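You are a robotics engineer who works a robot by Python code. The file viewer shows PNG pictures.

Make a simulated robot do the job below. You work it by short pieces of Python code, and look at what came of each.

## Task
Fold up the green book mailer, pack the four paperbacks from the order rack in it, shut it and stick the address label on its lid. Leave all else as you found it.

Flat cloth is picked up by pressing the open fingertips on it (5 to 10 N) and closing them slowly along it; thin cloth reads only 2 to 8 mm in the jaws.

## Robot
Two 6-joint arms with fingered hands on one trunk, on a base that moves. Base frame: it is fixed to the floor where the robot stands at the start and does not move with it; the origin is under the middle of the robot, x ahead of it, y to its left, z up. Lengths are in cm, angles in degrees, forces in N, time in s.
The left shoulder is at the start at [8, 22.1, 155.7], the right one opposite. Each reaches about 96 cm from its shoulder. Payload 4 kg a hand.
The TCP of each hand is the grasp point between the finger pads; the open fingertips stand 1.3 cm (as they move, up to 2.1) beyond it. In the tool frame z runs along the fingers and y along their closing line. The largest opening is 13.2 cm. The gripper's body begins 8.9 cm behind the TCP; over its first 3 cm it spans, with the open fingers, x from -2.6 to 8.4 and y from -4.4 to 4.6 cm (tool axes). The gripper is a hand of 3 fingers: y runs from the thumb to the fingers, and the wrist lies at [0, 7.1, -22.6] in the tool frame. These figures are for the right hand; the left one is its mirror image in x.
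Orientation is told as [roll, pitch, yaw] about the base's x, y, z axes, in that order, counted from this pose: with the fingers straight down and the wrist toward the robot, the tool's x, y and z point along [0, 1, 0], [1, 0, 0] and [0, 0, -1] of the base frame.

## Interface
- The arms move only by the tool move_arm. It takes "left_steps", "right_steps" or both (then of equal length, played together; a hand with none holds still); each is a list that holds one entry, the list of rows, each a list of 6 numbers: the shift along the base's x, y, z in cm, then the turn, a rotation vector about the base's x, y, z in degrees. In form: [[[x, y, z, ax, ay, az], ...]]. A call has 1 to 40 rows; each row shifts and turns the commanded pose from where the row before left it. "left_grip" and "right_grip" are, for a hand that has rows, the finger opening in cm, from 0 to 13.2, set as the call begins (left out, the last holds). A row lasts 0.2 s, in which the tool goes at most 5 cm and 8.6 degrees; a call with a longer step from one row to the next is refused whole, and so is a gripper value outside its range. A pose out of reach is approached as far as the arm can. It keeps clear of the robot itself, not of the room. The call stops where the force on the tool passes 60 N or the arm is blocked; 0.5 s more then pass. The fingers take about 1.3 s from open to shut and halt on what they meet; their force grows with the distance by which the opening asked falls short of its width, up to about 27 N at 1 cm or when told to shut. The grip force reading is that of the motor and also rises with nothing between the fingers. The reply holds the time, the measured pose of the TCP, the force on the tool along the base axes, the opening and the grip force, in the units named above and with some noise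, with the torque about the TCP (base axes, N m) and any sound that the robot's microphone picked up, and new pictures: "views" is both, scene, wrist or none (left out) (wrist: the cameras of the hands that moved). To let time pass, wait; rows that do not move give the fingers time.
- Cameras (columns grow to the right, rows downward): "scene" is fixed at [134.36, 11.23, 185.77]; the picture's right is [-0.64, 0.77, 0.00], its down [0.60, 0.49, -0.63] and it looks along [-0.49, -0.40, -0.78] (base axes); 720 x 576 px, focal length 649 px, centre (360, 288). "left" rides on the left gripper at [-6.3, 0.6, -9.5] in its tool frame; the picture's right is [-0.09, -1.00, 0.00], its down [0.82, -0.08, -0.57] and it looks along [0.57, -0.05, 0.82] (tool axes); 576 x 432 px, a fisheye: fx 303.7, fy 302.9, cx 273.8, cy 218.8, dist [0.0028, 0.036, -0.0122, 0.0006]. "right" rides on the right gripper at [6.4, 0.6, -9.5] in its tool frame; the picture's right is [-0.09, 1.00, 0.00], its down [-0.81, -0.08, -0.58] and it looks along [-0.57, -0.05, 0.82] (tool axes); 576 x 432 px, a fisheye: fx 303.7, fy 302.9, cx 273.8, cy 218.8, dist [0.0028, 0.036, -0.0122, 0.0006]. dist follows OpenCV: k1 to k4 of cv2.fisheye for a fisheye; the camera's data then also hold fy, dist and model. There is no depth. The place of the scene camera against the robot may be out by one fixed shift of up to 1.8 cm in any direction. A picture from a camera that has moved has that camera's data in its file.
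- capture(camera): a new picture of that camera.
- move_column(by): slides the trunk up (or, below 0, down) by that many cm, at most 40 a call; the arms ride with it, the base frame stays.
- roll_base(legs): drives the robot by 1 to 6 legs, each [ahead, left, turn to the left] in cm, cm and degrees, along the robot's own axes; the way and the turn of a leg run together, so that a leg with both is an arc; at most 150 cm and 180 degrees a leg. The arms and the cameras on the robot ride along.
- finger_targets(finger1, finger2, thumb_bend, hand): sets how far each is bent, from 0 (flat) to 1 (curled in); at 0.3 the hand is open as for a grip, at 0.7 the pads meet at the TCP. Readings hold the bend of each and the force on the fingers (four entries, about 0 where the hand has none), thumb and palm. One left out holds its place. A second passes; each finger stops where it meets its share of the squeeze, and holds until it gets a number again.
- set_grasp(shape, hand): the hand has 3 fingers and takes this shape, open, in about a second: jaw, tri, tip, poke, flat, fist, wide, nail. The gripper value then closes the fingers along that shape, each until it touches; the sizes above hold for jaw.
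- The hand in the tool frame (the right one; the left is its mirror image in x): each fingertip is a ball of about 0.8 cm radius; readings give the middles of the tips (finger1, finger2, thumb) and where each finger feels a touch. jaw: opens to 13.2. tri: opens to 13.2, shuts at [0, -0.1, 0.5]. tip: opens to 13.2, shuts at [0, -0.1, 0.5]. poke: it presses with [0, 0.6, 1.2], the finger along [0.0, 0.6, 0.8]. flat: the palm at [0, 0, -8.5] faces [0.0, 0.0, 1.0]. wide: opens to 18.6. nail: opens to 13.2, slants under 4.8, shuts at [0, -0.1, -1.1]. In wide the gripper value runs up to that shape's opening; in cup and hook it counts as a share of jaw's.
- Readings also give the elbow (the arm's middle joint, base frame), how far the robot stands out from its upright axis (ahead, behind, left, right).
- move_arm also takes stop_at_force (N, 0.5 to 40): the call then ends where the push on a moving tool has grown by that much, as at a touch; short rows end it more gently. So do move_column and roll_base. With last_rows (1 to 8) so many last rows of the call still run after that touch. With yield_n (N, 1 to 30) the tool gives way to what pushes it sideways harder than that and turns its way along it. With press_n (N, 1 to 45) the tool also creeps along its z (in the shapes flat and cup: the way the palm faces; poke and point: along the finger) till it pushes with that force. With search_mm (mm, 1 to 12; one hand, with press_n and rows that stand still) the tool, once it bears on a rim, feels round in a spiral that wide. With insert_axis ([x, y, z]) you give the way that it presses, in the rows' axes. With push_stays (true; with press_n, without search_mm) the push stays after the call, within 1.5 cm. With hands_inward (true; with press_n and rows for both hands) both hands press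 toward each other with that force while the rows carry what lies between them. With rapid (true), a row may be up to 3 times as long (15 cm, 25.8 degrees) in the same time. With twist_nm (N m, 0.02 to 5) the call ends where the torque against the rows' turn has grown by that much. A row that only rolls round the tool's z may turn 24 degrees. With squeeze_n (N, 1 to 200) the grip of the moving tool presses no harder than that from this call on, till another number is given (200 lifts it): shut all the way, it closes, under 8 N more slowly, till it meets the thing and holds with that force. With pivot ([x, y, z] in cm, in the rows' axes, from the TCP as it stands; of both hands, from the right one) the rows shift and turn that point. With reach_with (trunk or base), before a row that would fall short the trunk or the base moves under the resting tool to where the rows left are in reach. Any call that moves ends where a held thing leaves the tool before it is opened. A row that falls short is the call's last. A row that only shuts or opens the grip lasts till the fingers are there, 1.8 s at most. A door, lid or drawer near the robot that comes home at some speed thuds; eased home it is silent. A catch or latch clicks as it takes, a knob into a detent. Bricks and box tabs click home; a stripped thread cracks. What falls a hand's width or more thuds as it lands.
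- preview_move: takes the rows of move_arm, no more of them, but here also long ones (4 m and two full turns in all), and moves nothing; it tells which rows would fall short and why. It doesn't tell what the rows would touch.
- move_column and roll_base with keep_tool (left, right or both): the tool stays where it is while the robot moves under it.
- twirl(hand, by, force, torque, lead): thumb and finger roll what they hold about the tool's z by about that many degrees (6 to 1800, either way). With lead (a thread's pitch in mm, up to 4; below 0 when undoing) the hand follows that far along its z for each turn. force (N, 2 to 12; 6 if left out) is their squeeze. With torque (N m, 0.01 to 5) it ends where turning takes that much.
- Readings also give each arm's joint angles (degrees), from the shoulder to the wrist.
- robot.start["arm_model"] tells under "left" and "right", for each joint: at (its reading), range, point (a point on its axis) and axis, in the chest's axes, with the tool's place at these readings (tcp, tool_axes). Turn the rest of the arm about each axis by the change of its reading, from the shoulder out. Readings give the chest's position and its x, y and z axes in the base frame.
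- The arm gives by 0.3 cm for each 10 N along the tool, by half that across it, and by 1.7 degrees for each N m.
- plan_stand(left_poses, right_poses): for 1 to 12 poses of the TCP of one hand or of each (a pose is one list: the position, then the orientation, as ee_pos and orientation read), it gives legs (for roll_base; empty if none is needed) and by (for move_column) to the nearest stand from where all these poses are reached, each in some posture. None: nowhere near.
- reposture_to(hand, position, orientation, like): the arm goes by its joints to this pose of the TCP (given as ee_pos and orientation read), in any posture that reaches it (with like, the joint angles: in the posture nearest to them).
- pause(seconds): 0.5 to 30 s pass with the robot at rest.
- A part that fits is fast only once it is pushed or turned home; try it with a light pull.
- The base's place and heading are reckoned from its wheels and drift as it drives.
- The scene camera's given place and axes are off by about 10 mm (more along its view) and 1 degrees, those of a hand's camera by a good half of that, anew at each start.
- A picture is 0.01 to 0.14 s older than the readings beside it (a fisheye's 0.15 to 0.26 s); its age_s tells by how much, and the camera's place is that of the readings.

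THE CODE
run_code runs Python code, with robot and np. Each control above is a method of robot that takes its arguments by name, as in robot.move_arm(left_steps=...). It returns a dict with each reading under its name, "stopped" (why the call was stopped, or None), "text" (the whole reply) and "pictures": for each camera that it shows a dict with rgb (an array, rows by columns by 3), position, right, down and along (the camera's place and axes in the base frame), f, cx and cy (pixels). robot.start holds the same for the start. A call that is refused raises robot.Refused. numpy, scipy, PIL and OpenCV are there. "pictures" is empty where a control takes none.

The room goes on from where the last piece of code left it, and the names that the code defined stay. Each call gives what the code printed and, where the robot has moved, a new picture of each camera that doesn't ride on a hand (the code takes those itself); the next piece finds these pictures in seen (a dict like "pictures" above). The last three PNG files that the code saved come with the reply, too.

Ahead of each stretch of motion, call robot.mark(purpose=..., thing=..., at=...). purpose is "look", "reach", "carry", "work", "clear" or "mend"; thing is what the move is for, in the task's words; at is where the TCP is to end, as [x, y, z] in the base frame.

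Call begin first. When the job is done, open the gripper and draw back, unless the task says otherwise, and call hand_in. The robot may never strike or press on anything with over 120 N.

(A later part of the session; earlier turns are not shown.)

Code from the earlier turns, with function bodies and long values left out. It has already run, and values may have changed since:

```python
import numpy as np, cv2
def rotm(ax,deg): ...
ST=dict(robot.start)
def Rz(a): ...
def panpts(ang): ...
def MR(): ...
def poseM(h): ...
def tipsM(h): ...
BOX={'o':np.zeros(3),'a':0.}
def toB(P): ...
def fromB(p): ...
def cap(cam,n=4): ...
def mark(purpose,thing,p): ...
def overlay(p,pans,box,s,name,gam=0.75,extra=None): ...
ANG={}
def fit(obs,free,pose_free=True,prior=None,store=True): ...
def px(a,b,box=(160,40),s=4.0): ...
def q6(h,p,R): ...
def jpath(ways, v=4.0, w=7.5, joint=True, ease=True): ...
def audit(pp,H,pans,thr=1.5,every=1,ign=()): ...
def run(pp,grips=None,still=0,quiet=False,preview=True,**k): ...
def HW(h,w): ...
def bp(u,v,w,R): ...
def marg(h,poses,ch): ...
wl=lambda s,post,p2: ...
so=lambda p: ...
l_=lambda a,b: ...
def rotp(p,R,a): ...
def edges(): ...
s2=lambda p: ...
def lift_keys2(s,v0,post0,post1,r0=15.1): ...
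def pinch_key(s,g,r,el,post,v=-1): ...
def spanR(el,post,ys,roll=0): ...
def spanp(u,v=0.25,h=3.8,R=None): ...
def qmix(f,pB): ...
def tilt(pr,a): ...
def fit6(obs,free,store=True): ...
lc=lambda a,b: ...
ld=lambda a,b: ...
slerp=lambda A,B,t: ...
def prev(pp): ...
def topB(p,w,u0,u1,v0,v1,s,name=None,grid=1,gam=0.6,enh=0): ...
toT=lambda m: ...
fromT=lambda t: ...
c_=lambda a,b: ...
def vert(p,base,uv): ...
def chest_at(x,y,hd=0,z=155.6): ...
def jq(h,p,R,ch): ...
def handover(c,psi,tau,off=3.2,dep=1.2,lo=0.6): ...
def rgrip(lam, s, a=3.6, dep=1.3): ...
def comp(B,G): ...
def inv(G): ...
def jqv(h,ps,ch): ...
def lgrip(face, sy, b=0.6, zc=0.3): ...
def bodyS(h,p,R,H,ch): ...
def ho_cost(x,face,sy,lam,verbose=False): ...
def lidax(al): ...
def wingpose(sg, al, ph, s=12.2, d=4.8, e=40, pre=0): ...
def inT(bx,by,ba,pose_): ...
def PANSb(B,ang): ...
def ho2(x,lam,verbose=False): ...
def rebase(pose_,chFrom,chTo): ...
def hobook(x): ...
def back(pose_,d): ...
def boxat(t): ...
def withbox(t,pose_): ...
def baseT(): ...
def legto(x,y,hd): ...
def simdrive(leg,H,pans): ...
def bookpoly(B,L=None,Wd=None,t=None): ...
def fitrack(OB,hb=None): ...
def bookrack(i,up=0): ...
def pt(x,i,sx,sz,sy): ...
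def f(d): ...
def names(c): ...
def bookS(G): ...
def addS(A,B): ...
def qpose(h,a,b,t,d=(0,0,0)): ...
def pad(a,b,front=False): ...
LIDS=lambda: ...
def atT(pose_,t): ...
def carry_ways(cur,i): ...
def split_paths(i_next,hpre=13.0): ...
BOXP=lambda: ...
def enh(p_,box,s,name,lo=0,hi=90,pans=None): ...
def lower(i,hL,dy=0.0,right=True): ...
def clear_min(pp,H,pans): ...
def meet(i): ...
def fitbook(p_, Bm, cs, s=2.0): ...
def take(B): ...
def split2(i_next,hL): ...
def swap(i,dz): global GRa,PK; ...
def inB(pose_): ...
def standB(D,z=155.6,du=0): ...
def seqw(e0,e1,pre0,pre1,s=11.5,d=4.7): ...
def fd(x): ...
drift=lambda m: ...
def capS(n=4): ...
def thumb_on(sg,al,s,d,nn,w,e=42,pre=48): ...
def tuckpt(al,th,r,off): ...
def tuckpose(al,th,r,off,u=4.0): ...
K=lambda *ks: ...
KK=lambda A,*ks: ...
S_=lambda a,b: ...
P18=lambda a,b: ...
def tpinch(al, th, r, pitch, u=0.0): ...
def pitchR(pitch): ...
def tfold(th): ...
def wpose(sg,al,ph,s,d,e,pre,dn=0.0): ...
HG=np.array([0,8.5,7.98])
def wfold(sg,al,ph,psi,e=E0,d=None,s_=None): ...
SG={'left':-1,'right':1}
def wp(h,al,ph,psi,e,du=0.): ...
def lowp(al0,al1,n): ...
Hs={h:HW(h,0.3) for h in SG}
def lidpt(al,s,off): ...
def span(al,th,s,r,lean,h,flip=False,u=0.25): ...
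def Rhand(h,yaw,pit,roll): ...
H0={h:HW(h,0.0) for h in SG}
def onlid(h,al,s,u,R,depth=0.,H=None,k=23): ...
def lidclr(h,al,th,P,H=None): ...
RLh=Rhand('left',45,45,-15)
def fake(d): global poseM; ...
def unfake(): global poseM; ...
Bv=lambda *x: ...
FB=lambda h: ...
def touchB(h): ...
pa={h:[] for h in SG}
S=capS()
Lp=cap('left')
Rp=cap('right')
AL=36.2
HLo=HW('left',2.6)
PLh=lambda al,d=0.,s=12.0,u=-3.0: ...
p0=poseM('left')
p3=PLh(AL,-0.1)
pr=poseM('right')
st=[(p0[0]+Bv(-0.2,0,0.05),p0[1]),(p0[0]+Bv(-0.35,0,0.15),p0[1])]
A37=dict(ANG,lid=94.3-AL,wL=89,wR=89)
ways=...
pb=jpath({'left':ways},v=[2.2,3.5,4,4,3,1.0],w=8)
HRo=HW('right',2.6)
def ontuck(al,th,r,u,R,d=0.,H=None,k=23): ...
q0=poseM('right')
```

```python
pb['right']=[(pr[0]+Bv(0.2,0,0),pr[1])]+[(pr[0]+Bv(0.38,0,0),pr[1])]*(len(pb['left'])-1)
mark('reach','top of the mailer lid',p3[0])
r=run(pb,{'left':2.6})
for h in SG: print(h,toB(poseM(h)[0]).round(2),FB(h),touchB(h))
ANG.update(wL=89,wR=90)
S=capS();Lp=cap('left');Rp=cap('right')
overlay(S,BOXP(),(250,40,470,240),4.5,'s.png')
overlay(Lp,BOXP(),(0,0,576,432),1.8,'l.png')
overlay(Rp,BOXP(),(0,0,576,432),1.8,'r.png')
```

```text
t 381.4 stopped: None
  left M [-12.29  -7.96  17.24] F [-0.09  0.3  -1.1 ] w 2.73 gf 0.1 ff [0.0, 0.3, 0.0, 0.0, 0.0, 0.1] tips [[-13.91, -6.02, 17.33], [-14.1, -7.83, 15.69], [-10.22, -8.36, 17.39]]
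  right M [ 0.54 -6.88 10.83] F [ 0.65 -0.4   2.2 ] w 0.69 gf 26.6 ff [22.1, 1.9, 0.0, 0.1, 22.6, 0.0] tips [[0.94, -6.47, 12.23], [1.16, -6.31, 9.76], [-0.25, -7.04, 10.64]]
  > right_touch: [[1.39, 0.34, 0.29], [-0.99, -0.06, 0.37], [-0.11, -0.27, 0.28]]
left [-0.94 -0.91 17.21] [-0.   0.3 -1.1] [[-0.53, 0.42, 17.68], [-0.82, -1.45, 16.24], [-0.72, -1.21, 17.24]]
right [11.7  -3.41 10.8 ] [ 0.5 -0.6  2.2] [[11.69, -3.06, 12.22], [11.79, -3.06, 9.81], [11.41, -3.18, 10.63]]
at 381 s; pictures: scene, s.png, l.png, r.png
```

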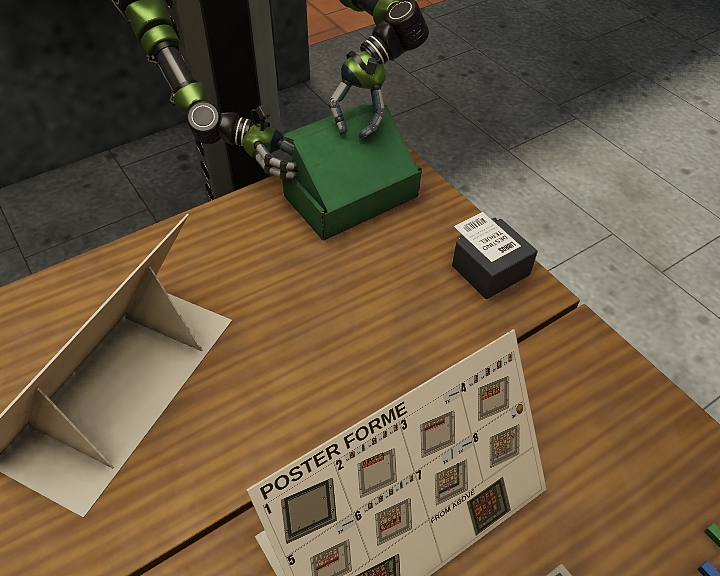

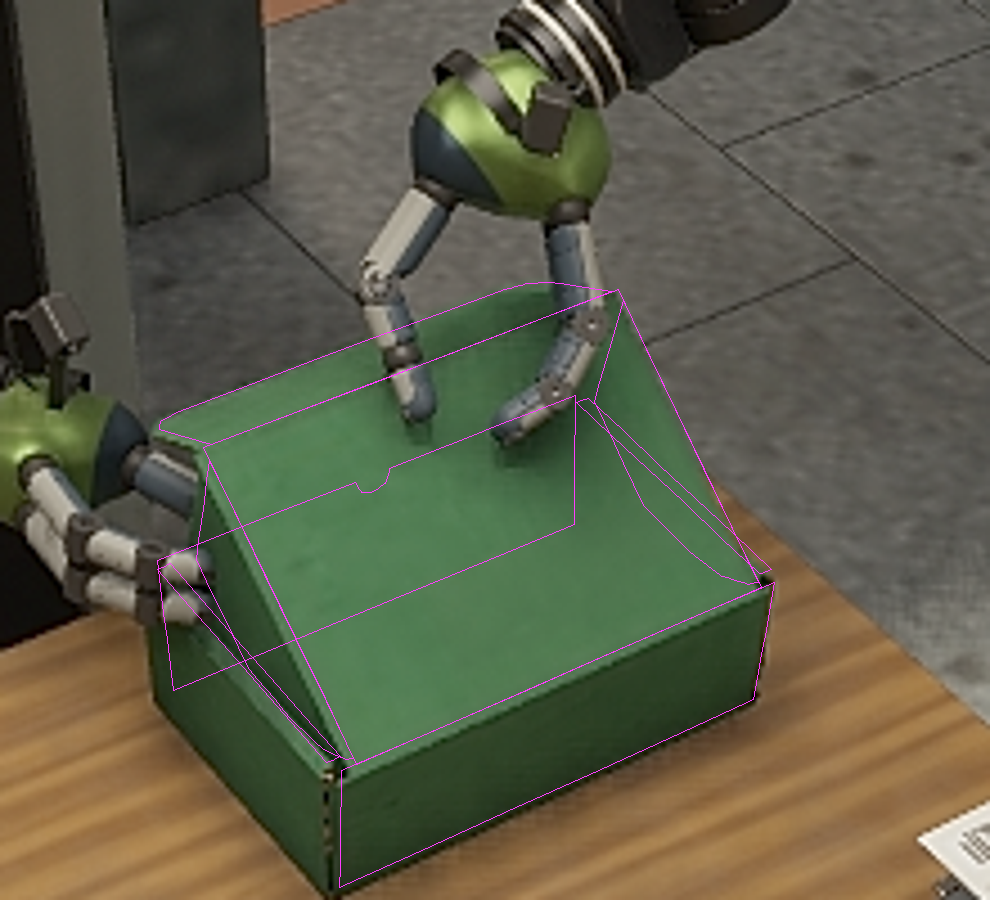

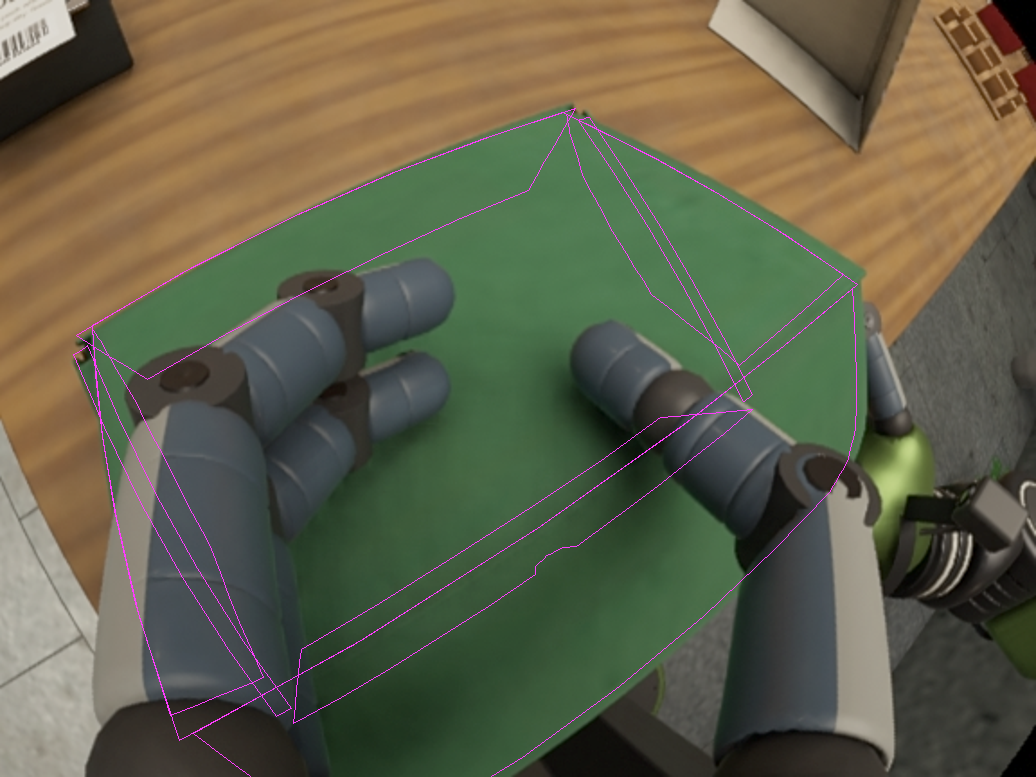

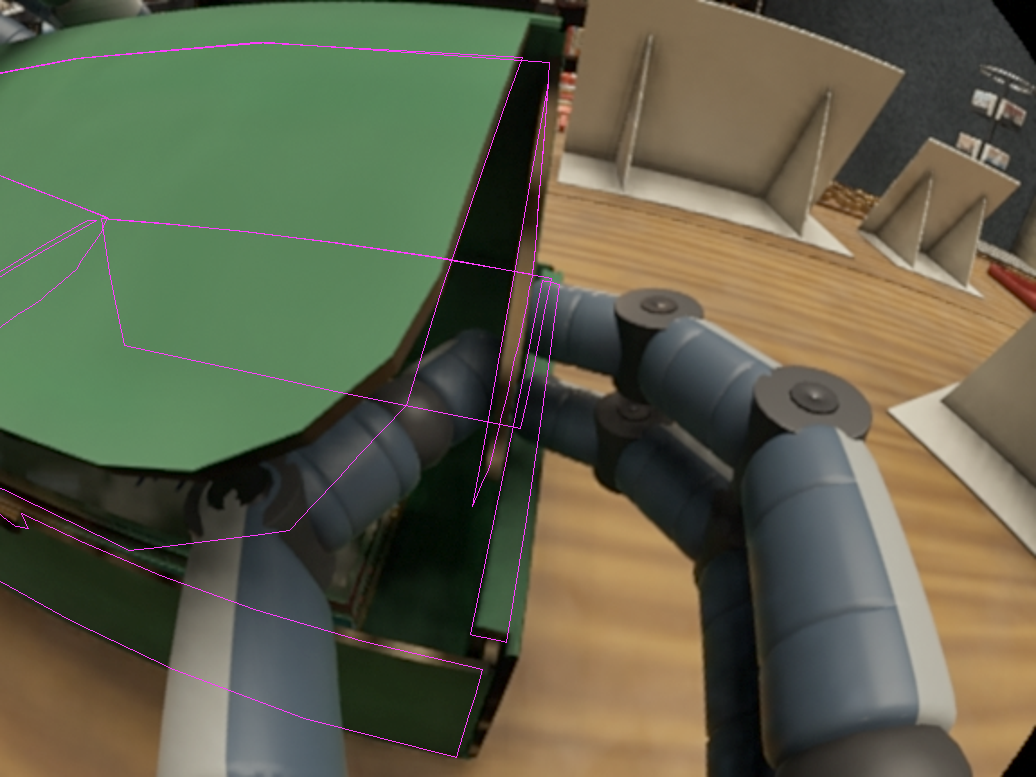

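```python
S2=lambda a,b:px(a,b,(250,40),4.5)
obs=[(Rp,'T',(10.9,37.4),P18(398,362)),(Rp,'T',(10.3,38.6),P18(306,440)),(Rp,'T',(9.0,39.15),P18(197,475)),(Rp,'lid',(11.3,31.7),P18(555,24)),
 (Lp,'lid',(11.3,31.7),P18(861,276)),(Lp,'B',(12.1,16),P18(577,106)),(Lp,'B',(-12.1,16),P18(78,336)),
 (S,'lid',(11.3,31.7),S2(201,447)),(S,'lid',(-11.3,31.7),S2(614,292)),(S,'B',(12.1,8),S2(339,893)),(S,'B',(-12.1,8),S2(757,698)),(S,'B',(12.1,16),S2(340,772)),(S,'B',(-12.1,16),S2(773,587))]
fit(obs,['lid','T'],store=False)
fit(obs[:7],['lid','T'],store=False)
print(panpts(ANG)['lid'].round(2),lidpt(AL,0,0),lidpt(AL,15.7,0))
print([toB(t).round(2) for t in tipsM('left')])
for t in tipsM('left'):
    d=toB(t)-HG;print('alpha at contact',np.degrees(np.arctan2(d[2],-d[1])-np.arcsin(0.95/np.hypot(d[1],d[2]))),np.hypot(d[1],d[2]))
```

```text
box [-11.63  -6.77  15.89] {'lid': (56.0, 0.6), 'T': (65.9, 3.9)} res [2.1 1.9 3.3 1.2 1.7 0.8 0.9 1.3 2.2 1.1 0.7 0.2 0.9]
box [-11.74  -6.82  15.66] {'lid': (55.4, 0.4), 'T': (71.0, 3.6)} res [1.4 1.9 2.1 0.7 1.9 1.3 1.1]
[[-11.3    8.51   7.98]
 [ 11.3    8.51   7.98]
 [ 11.3   -4.27  17.11]
 [-11.3   -4.27  17.11]] [0.   8.5  7.98] [ 0.   -4.17 17.25]
[array([-1.96,  1.4 , 17.3 ]), array([-2.64, -0.29, 15.66]), array([ 0.94, -1.87, 17.36])]
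alpha at contact 48.05597923310328 11.716030722739136
alpha at contact 36.47881017205365 11.667931950576955
alpha at contact 38.24716296176634 13.98126260820254
at 381 s; pictures: none, as the robot has not moved
```

```python
AA=lambda al,th:dict(ANG,lid=93.64-al,T=th,wL=89,wR=89)
q0=poseM('right')
RT1=Rhand('right',40,25,0)
P1=ontuck(37.5,62,4.8,0.0,RT1,-0.8,HRo)
wy=[(q0[0]+Bv(1.2,-3.8,0.6),q0[1]),(fromB((18.5,-8.4,12.6)),slerp(q0[1],P1[1],0.2)),(fromB((17,-8.8,18.3)),slerp(q0[1],P1[1],0.62)),(fromB((7,-9.6,20.0)),slerp(q0[1],P1[1],0.95)),P1]
stR=[(q0[0]+Bv(0.03,0,0.05),q0[1]),(q0[0]+Bv(0.1,-0.1,0.12),q0[1])]
fake({'right':stR[-1]});pq=jpath({'right':wy},v=[2.2,3.5,4,4,2.5],w=8);unfake();pq['right']=stR+pq['right']
audit(pq,{'left':HLo,'right':HRo},KK(AA(37.5,62),'lid','T','F','PR','wR'),thr=1.3);print(prev(pq),toB(P1[0]))
```

```text
right 16 rows ok True qmin [-14. -23.  79.  71. -93. -37.] qmax [ 26. -18. 111. 104. -48.  22.]
  0  R{'F': 0.9, 'wR': 0.9}
  1  R{'F': 0.9, 'wR': 0.8}
  2  R{'F': 0.8, 'wR': 0.8}
  3  R{'F': 0.7, 'wR': 0.7}
  4  R{'wR': 0.6}
  13  hands 1.6
  14  hands 1.0
  15  R{'T': 0.8} hands 1.3
every row is in reach [ -1.64 -10.36  18.44]
at 381 s; pictures: scene
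```

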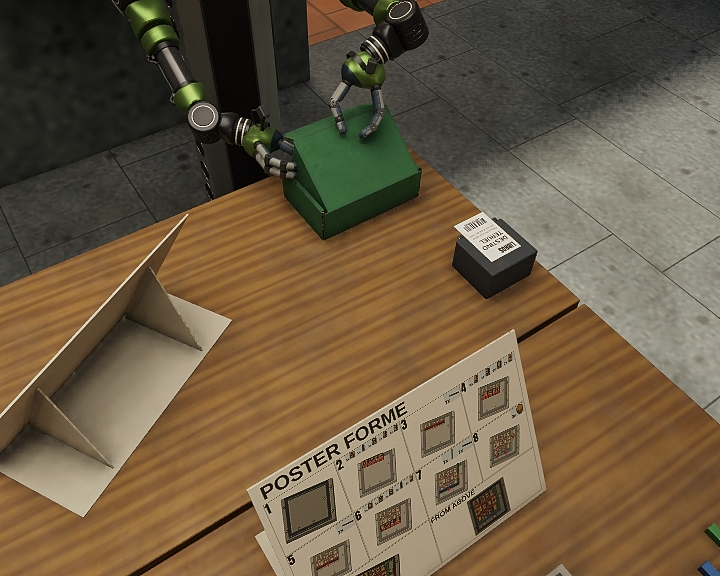

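```python
def hh(PL_,PR_,HL=HLo,HR=HRo):
    A=PL_[0]+HL[0]@PL_[1].T;B_=PR_[0]+HR[0]@PR_[1].T;D=np.linalg.norm(A[:,None]-B_[None],axis=2)-HL[1][:,None]-HR[1][None];i,j=np.unravel_index(D.argmin(),D.shape);return round(float(D.min()),1),int(i),int(j),toB(A[i]).round(1).tolist(),toB(B_[j]).round(1).tolist()
for u in (0,1,2):
  for pit in (15,25):
    for r_ in (4.8,5.4):
      print(u,pit,r_,[hh(poseM('left'),ontuck(37.5,th,r_,u,Rhand('right',40,pit,0),d,HRo))[:3] for th,d in((62,-0.8),(62,0),(80,0),(105,0))],hh(PLh(24),ontuck(24,105,r_,u,Rhand('right',40,6,0),0,HRo))[:3])
print(hh(poseM('left'),P1))
```

```text
0 15 4.8 [(1.6, 28, 10), (1.7, 28, 10), (2.4, 30, 10), (2.4, 32, 10)] (3.4, 35, 11)
0 15 5.4 [(2.2, 28, 11), (2.3, 28, 10), (3.0, 30, 10), (3.0, 32, 10)] (3.8, 35, 11)
0 25 4.8 [(1.3, 28, 10), (1.4, 28, 8), (2.0, 30, 8), (2.1, 32, 8)] (3.4, 35, 11)
0 25 5.4 [(1.9, 28, 10), (2.0, 28, 8), (2.6, 28, 8), (2.6, 32, 8)] (3.8, 35, 11)
1 15 4.8 [(1.5, 28, 11), (1.7, 28, 11), (2.4, 30, 11), (2.5, 32, 11)] (3.3, 35, 11)
1 15 5.4 [(2.1, 28, 11), (2.3, 28, 11), (3.0, 30, 11), (3.0, 32, 11)] (3.8, 35, 11)
1 25 4.8 [(1.3, 28, 11), (1.6, 28, 10), (2.2, 30, 10), (2.2, 32, 10)] (3.3, 35, 11)
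1 25 5.4 [(1.9, 28, 11), (2.1, 28, 10), (2.8, 30, 10), (2.8, 32, 10)] (3.8, 35, 11)
2 15 4.8 [(1.7, 28, 11), (1.9, 28, 11), (2.5, 30, 11), (2.6, 32, 11)] (3.4, 35, 11)
2 15 5.4 [(2.3, 28, 11), (2.4, 28, 11), (3.1, 30, 11), (3.1, 32, 11)] (3.9, 35, 11)
2 25 4.8 [(1.5, 28, 11), (1.7, 28, 11), (2.4, 31, 11), (2.4, 32, 11)] (3.4, 35, 11)
2 25 5.4 [(2.0, 28, 11), (2.3, 28, 11), (3.0, 31, 11), (3.0, 34, 11)] (3.9, 35, 11)
(1.3, 28, 10, [0.4, -5.7, 21.3], [0.4, -8.5, 19.7])
at 381 s; pictures: none, as the robot has not moved
```

```python
RT1=Rhand('right',40,18,0)
P1=ontuck(37.5,62,5.3,0.5,RT1,-0.6,HRo)
wy=[(q0[0]+Bv(1.2,-3.8,0.6),q0[1]),(fromB((18.5,-8.4,12.6)),slerp(q0[1],P1[1],0.2)),(fromB((17,-9.0,17.9)),slerp(q0[1],P1[1],0.62)),(fromB((7,-10.6,19.2)),slerp(q0[1],P1[1],0.95)),P1]
fake({'right':stR[-1]});pq=jpath({'right':wy},v=[2.2,3.5,4,4,2.5],w=8);unfake();pq['right']=stR+pq['right']
audit(pq,{'left':HLo,'right':HRo},KK(AA(37.5,62),'lid','T','F','PR','wR'),thr=1.3);t_=prev(pq);print(t_,toB(P1[0]))
if 'every row' in t_:
    mark('reach','tuck flap of the mailer',P1[0])
    r=run(pq,{'right':2.6})
    for h in SG: print(h,toB(poseM(h)[0]).round(2),FB(h),[toB(t).round(2).tolist() for t in tipsM(h)])
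    ANG.update(AA(37.5,62))
    S=capS();Lp=cap('left');Rp=cap('right')
    overlay(S,BOXP(),(250,40,470,240),4.5,'s.png')
    overlay(Lp,BOXP(),(0,0,576,432),1.8,'l.png')
    overlay(Rp,BOXP(),(0,0,576,432),1.8,'r.png')
```

```text
right 16 rows ok True qmin [-12. -23.  79.  76. -93. -37.] qmax [ 27. -18. 107. 104. -48.   9.]
  0  R{'F': 0.9, 'wR': 0.9}
  1  R{'F': 0.9, 'wR': 0.8}
  2  R{'F': 0.9, 'wR': 0.8}
  3  R{'F': 0.8, 'wR': 0.6}
  4  R{'wR': 0.7}
  13  hands 2.8
  14  R{'T': 1.2} hands 1.9
  15  R{'T': 0.6} hands 2.0
every row is in reach [ -1.04 -10.86  18.05]
t 386.0 stopped: None
  left M [-12.34  -7.96  17.24] F [-1.33 -0.19  0.9 ] w 2.71 gf 0.1 ff [0.0, 1.0, 0.0, 0.0, 0.1, 0.1] tips [[-13.95, -6.01, 17.33], [-14.21, -7.71, 15.6], [-10.26, -8.35, 17.39]]
  right M [ -9.58 -17.61  17.91] F [ 0.75 -0.21 -0.8 ] w 2.58 gf 0.1 ff [0.1, 0.0, 0.0, 0.0, 0.0, 0.0] tips [[-9.2, -15.37, 18.87], [-8.46, -15.82, 16.71], [-11.12, -19.25, 17.81]]
  > left_touch: [-, [1.68, 2.02, 1.09], -]
left [-0.98 -0.89 17.21] [-1.3  0.2  0.9] [[-2.0, 1.42, 17.3], [-2.72, -0.14, 15.57], [0.9, -1.85, 17.36]]
right [ -0.99 -10.94  17.88] [ 0.7 -0.4 -0.8] [[-0.01, -8.88, 18.84], [0.57, -9.52, 16.68], [-2.92, -12.09, 17.78]]
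at 386 s; pictures: scene, s.png, l.png, r.png
```

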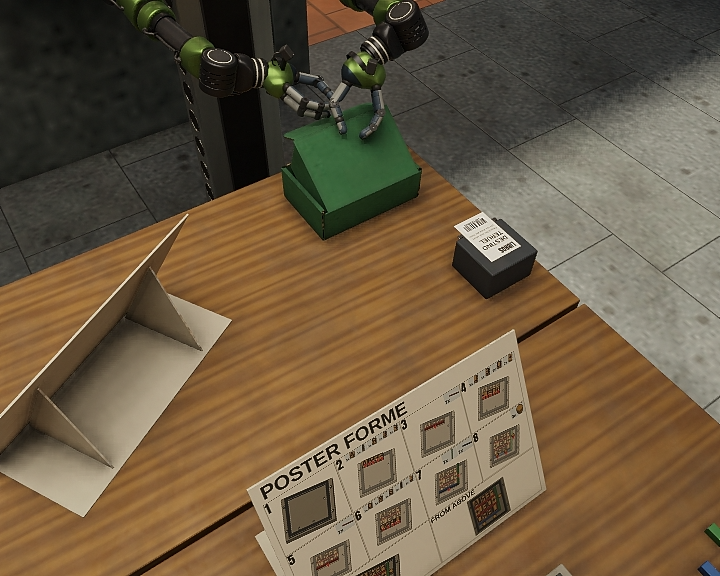

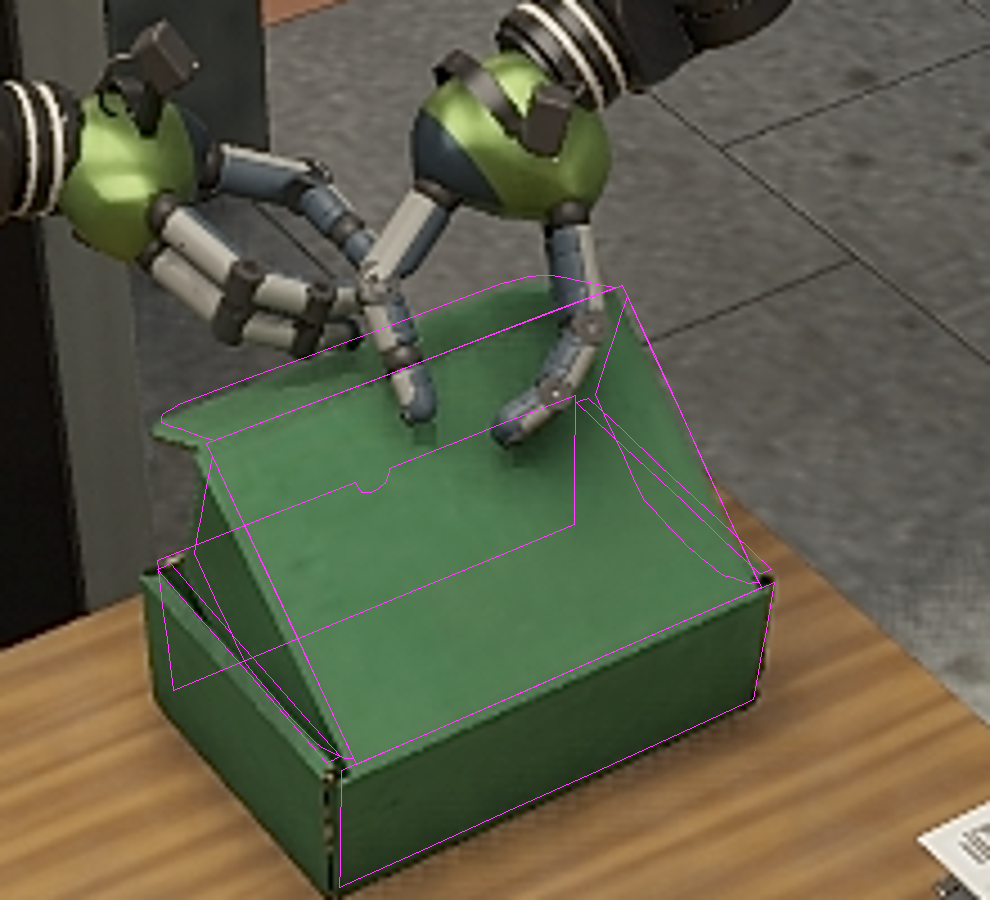

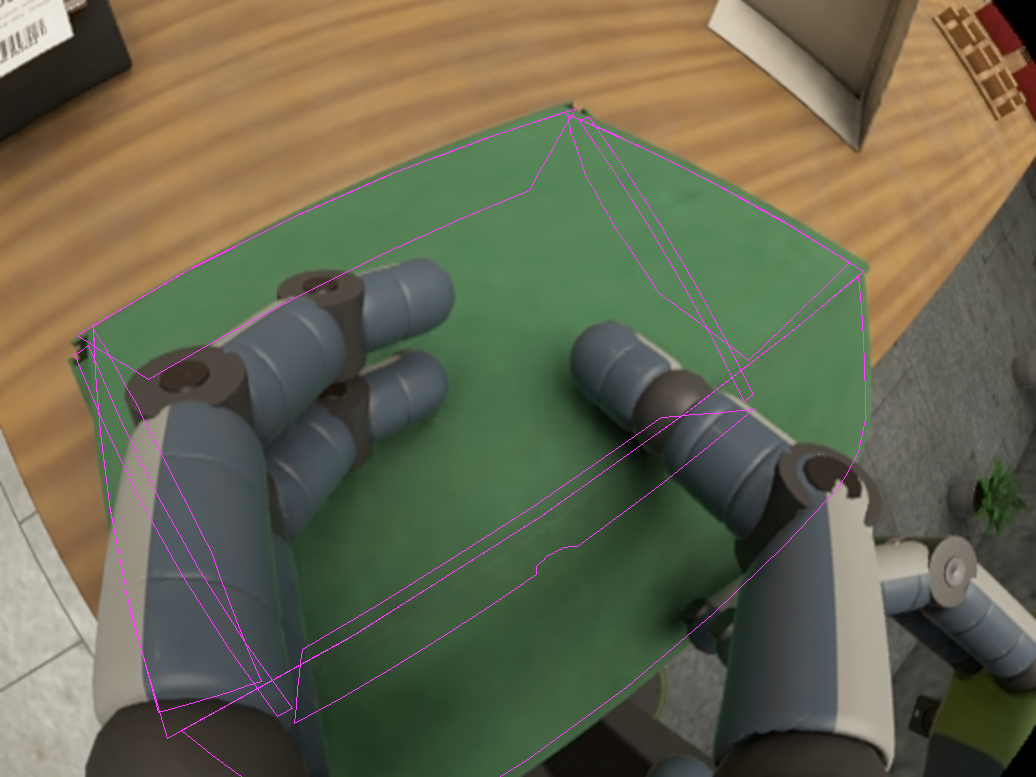

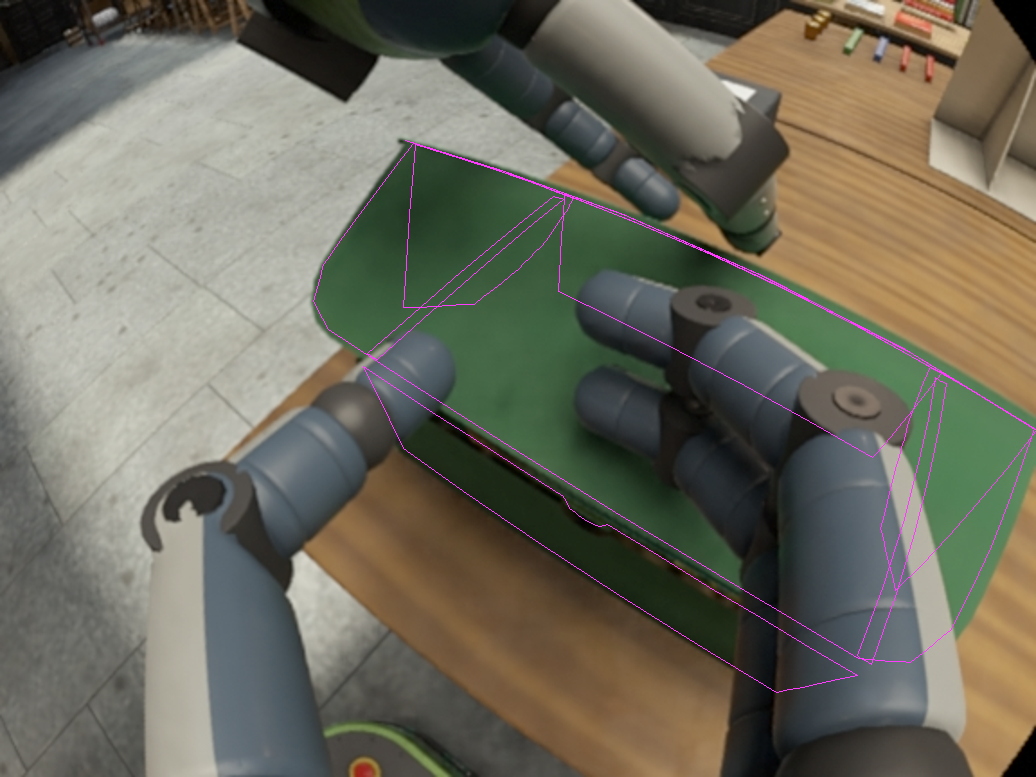

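```python
pl0=poseM('left');tl0=toB(tipsM('left')[1]);AL0=37.5
def Lhold(al):
    d=np.radians(AL0-al);c,s_=np.cos(d),np.sin(d);x=tl0-HG;a,n=lidax(al)
    t=HG+np.array([x[0],c*x[1]-s_*x[2],s_*x[1]+c*x[2]])-0.8*d*a
    return pl0[0]+Bv(*(t-tl0)),pl0[1]
def Rpush(al,th,pit,d=0.):
    rel=np.radians((th-62)+(37.5-al)-0.77*(18-pit));return ontuck(al,th,5.35-0.8*rel,0.5,Rhand('right',40,pit,0),d,HRo)
seq=[(37.5,62,18),(37.3,69,17),(37,77,16),(36.5,85,15),(36,92,14),(35.3,98,13),(34.3,103,12),(33,106,11)]
pc={'left':[Lhold(a) for a,t,p_ in seq],'right':[Rpush(a,t,p_) for a,t,p_ in seq]}
print([hh(a,b)[0] for a,b in zip(pc['left'],pc['right'])],prev(pc))
mark('work','tuck flap of the mailer',pc['right'][-1][0])
r=run(pc,stop_at_force=14)
for h in SG: print(h,toB(poseM(h)[0]).round(2),FB(h),[toB(t).round(2).tolist() for t in tipsM(h)])
ANG.update(AA(33,106))
S=capS();Lp=cap('left');Rp=cap('right')
overlay(S,BOXP(),(250,40,470,240),4.5,'s.png')
overlay(Lp,None,(0,0,576,432),1.8,'l.png')
overlay(Rp,K('T','F','lid'),(0,0,576,432),1.8,'r.png')
```

```text
[2.2, 2.5, 2.7, 2.9, 2.9, 2.8, 2.8, 2.8] every row is in reach
t 388.6 stopped: None
  left M [-12.21  -8.64  16.61] F [-0.37  1.57  1.3 ] w 2.81 gf 0.1 ff [0.0, 2.3, 0.0, 0.0, 0.0, 0.0] tips [[-13.82, -6.69, 16.7], [-14.08, -8.53, 15.05], [-10.14, -9.04, 16.76]]
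  right M [-10.09 -15.42  13.62] F [ 0.19 -3.77  0.3 ] w 2.59 gf 0.1 ff [0.0, 3.0, 0.0, 0.0, 0.0, 0.0] tips [[-9.6, -13.24, 14.67], [-9.16, -13.52, 12.36], [-11.64, -17.05, 13.59]]
  > left_touch: [-, [1.58, 2.12, 1.45], -]
  > right_touch: [-, [-1.58, 2.75, 1.02], -]
left [-1.05 -1.58 16.58] [0.1 1.6 1.3] [[-2.06, 0.73, 16.67], [-2.81, -0.96, 15.02], [0.83, -2.54, 16.73]]
right [-0.88 -8.69 13.59] [-0.9 -3.7  0.3] [[0.19, -6.73, 14.64], [0.54, -7.12, 12.33], [-2.82, -9.83, 13.56]]
at 389 s; pictures: scene, s.png, l.png, r.png
```

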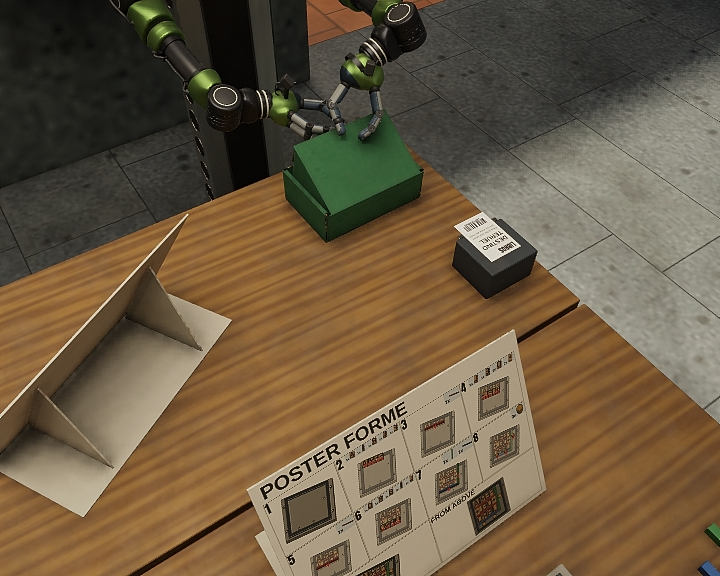

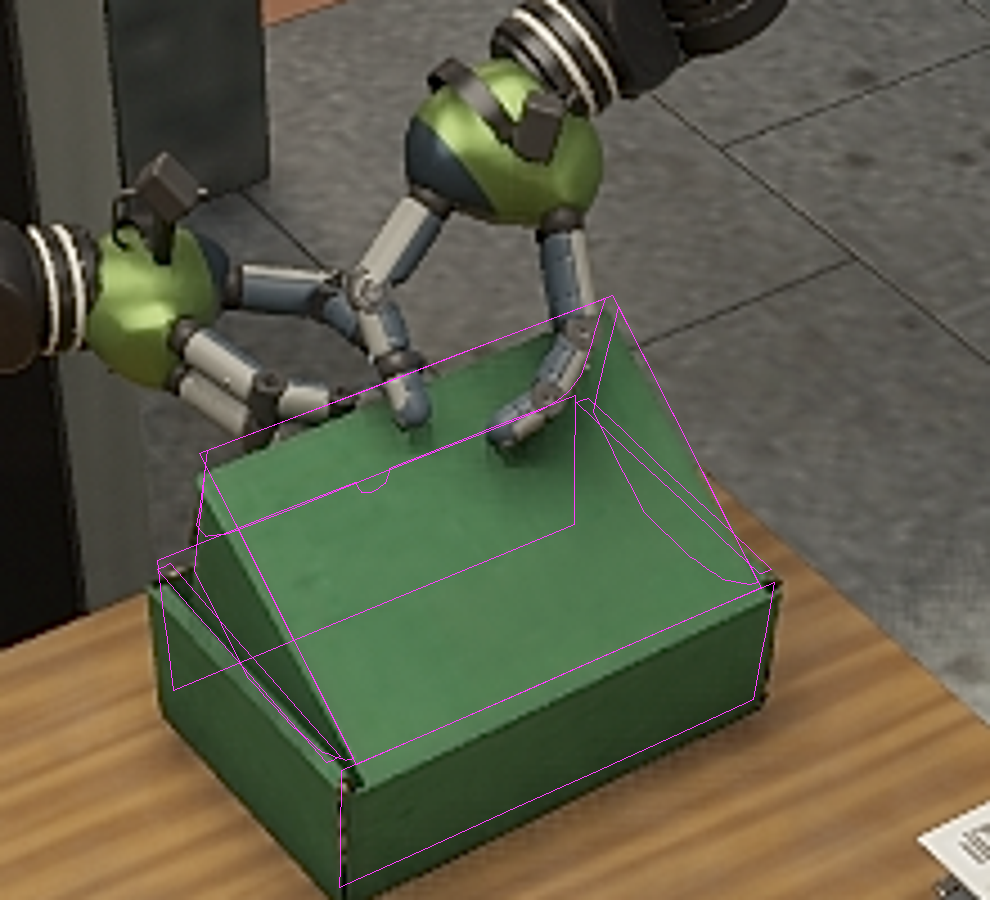

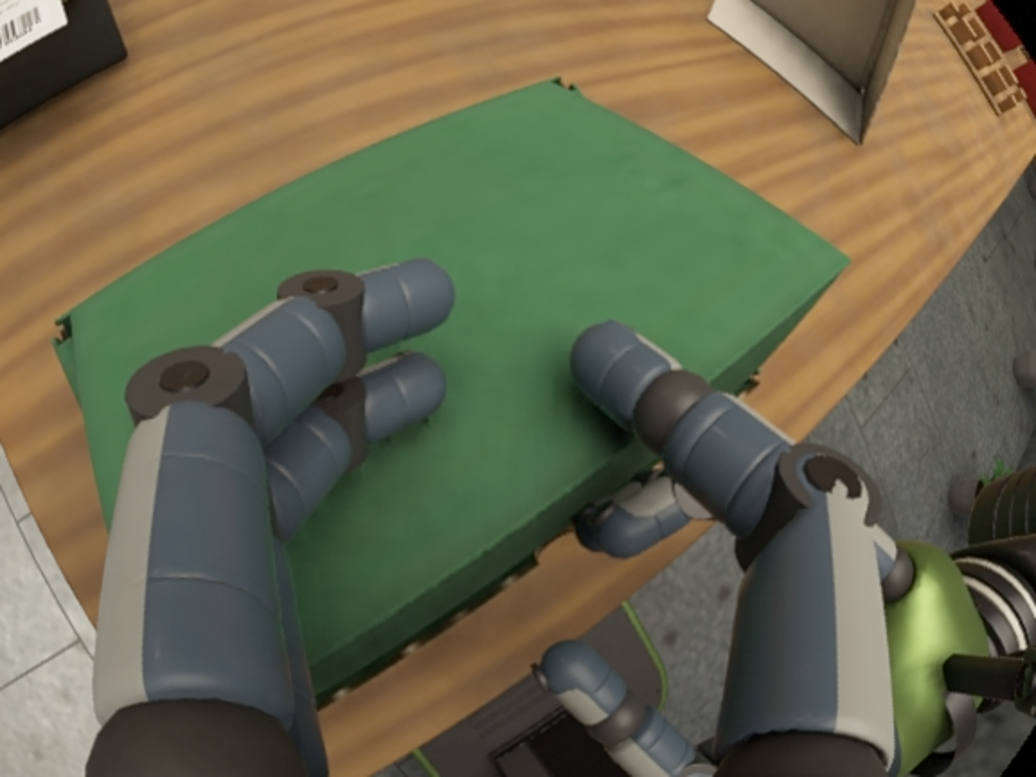

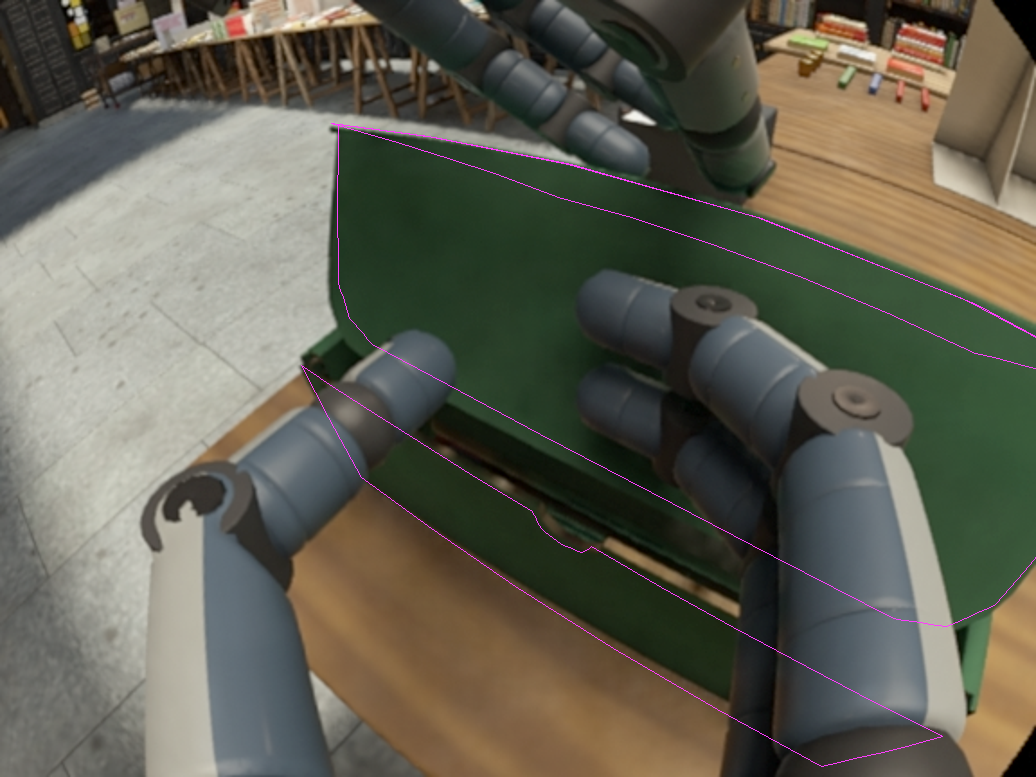

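```python
obs=[(Rp,'lid',(-11.3,31.7),P18(334,128)),(Rp,'T',(-10.9,37.4),P18(331,300)),(Rp,'T',(-10.3,38.6),P18(343,335)),(Rp,'T',(10.3,38.6),P18(990,612)),(Rp,'F',(-12.1,-16.05),P18(306,361)),(Rp,'F',(-1,-16.05),P18(545,503)),(Rp,'F',(1,-16.05),P18(607,544)),
 (Lp,'lid',(11.3,31.7),P18(847,263)),(Lp,'B',(12.1,16),P18(561,80)),(Lp,'B',(-12.1,16),P18(58,325)),(Lp,'F',(12.1,-16.05),P18(757,383)),(Lp,'F',(-1,-16.05),P18(536,557)),
 (S,'lid',(11.3,31.7),S2(198,478)),(S,'B',(-12.1,8),S2(765,708)),(S,'B',(12.1,16),S2(350,787)),(S,'B',(-12.1,16),S2(778,593))]
BOX_old={'o':BOX['o'].copy(),'a':BOX['a']}
fit(obs,['lid','T'])
print(panpts(ANG)['T'].round(2)[[0,4]],panpts(ANG)['F'].round(2)[2])
def touchB(h):
    P,R=poseM(h);t=ST.get(h+'_touch');o=[]
    for x in t:
        try: o.append(toB(P+R@np.array(x,float)).round(2).tolist())
        except Exception: pass
    return o
for h in SG: print(h,touchB(h),[toB(t).round(2).tolist() for t in tipsM(h)])
overlay(Lp,K('T','F','lid'),(0,0,576,432),1.8,'l.png')
overlay(Rp,K('T','F','lid'),(0,0,576,432),1.8,'r.png',gam=0.55)
```

```text
box [-11.76  -6.35  17.91] {'lid': (61.5, 0.4), 'T': (100.0, 1.4)} res [0.6 1.8 1.5 7.7 1.9 1.1 1.3 0.1 1.4 0.6 1.  0.3 2.4 2.1 1.6 2.8]
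[[-10.9   -4.79  16.33]
 [  9.    -7.59   9.43]] [12.1  -8.42  8.04]
left [[-2.55, -1.13, 14.08]] [[-2.07, 0.31, 16.67], [-2.88, -1.36, 15.02], [0.71, -3.06, 16.73]]
right [[0.53, -6.91, 11.84]] [[-0.07, -7.22, 14.64], [0.26, -7.62, 12.33], [-3.18, -10.22, 13.56]]
at 389 s; pictures: l.png, r.png
```

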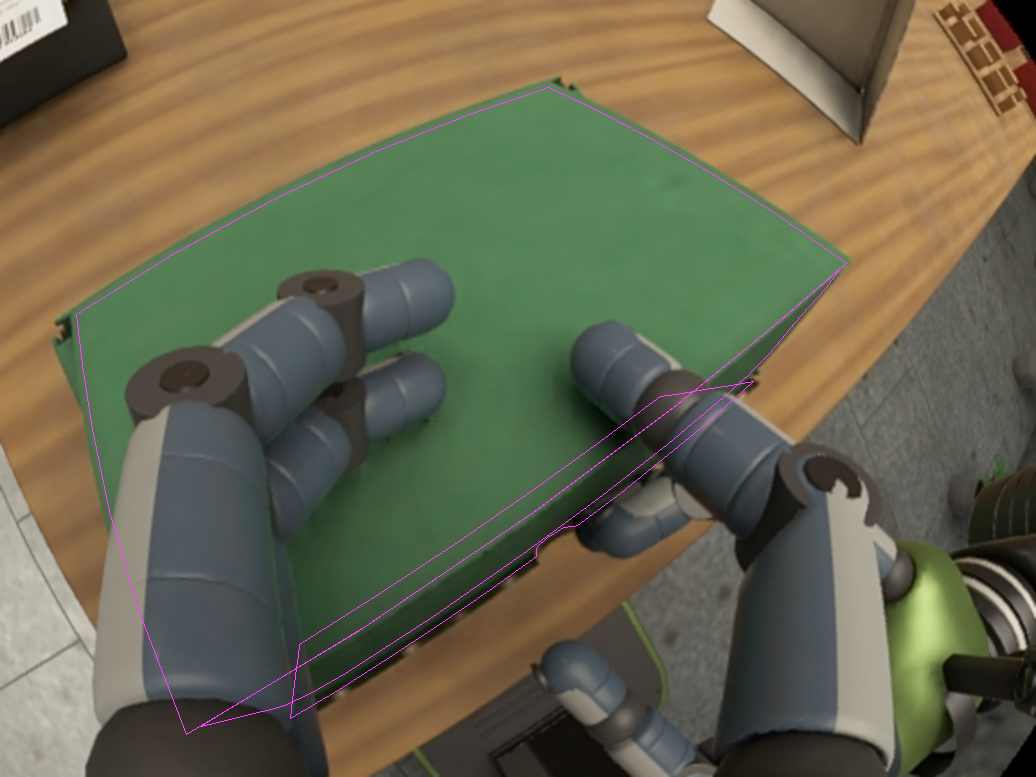

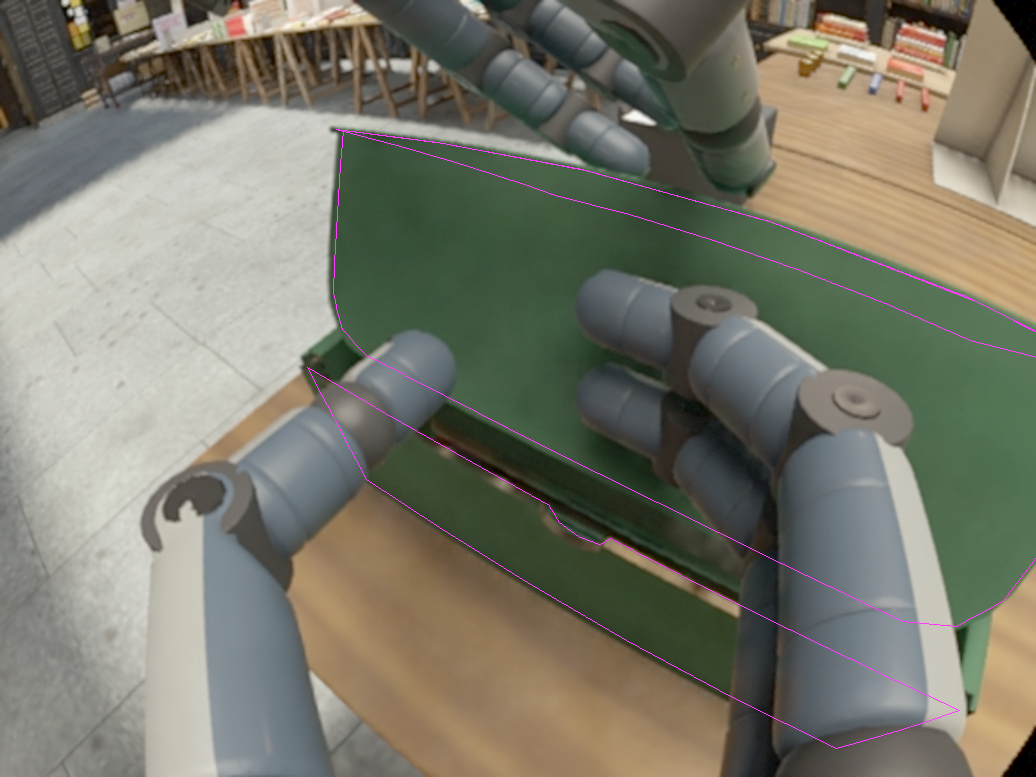

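```python
def arc(h,d_deg,dr=0.,R=None,roll=True,ref=None):
    P0,t0=ref or (poseM(h),toB(tipsM(h)[1]));d=np.radians(d_deg);c,s_=np.cos(d),np.sin(d);x=t0-HG;k=1+dr/np.hypot(x[1],x[2])
    t=HG+np.array([x[0],k*(c*x[1]-s_*x[2]),k*(s_*x[1]+c*x[2])]);R=P0[1] if R is None else R
    tt=P0[1].T@(fromB(t0)-P0[0]);return fromB(t)-R@tt,R
Rr=poseM('right')[1];ax=Bv(np.cos(np.radians(40)),np.sin(np.radians(40)),0)
pc={'left':[],'right':[]}
for d in (1.5,3.5,5.5,7.5,9.2):
    pc['left'].append(arc('left',d,-0.8*np.radians(d)))
    pc['right'].append(arc('right',d,-0.2*min(1,d/3.5),rotm(ax,3*d/9.2)@Rr))
print([toB(x[0]).round(2) for x in pc['right']],prev(pc))
mark('work','mailer lid and tuck flap',pc['right'][-1][0])
r=run(pc,stop_at_force=9)
for h in SG: print(h,toB(poseM(h)[0]).round(2),FB(h),[toB(t).round(2).tolist() for t in tipsM(h)])
ANG.update(AA(23,102))
S=capS();Lp=cap('left');Rp=cap('right')
overlay(S,None,(250,60,470,260),4.5,'s.png')
overlay(Lp,None,(0,0,576,432),1.8,'l.png')
overlay(Rp,K('T','F'),(0,0,576,432),1.8,'r.png',gam=0.55)
```

```text
[array([-1.2 , -9.18, 13.15]), array([-1.19, -9.2 , 12.56]), array([-1.18, -9.32, 11.99]), array([-1.17, -9.42, 11.41]), array([-1.16, -9.49, 10.93])] every row is in reach
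t 390.4 stopped: None
  left M [-11.97  -9.41  14.99] F [-0.09  1.52  2.5 ] w 2.8 gf 0.1 ff [0.1, 2.3, 0.1, 0.1, 0.1, 0.0] tips [[-13.58, -7.46, 15.08], [-13.84, -9.29, 13.43], [-9.9, -9.81, 15.14]]
  right M [ -9.98 -15.57  10.84] F [ 0.35 -3.65  0.3 ] w 2.54 gf 0.1 ff [0.0, 3.1, 0.0, 0.1, 0.0, 0.1] tips [[-9.45, -13.41, 11.93], [-9.14, -13.61, 9.57], [-11.53, -17.2, 10.83]]
  > left_touch: [-, [1.6, 1.9, 1.45], -]
  > right_touch: [-, [-1.54, 2.71, 1.07], -]
left [-1.14 -2.84 14.96] [0.4 1.5 2.5] [[-2.08, -0.5, 15.05], [-2.88, -2.16, 13.4], [0.71, -3.86, 15.11]]
right [-1.14 -9.32 10.81] [-0.8 -3.6  0.3] [[0.03, -7.43, 11.9], [0.26, -7.71, 9.54], [-3.12, -10.4, 10.8]]
at 390 s; pictures: scene, s.png, l.png, r.png
```

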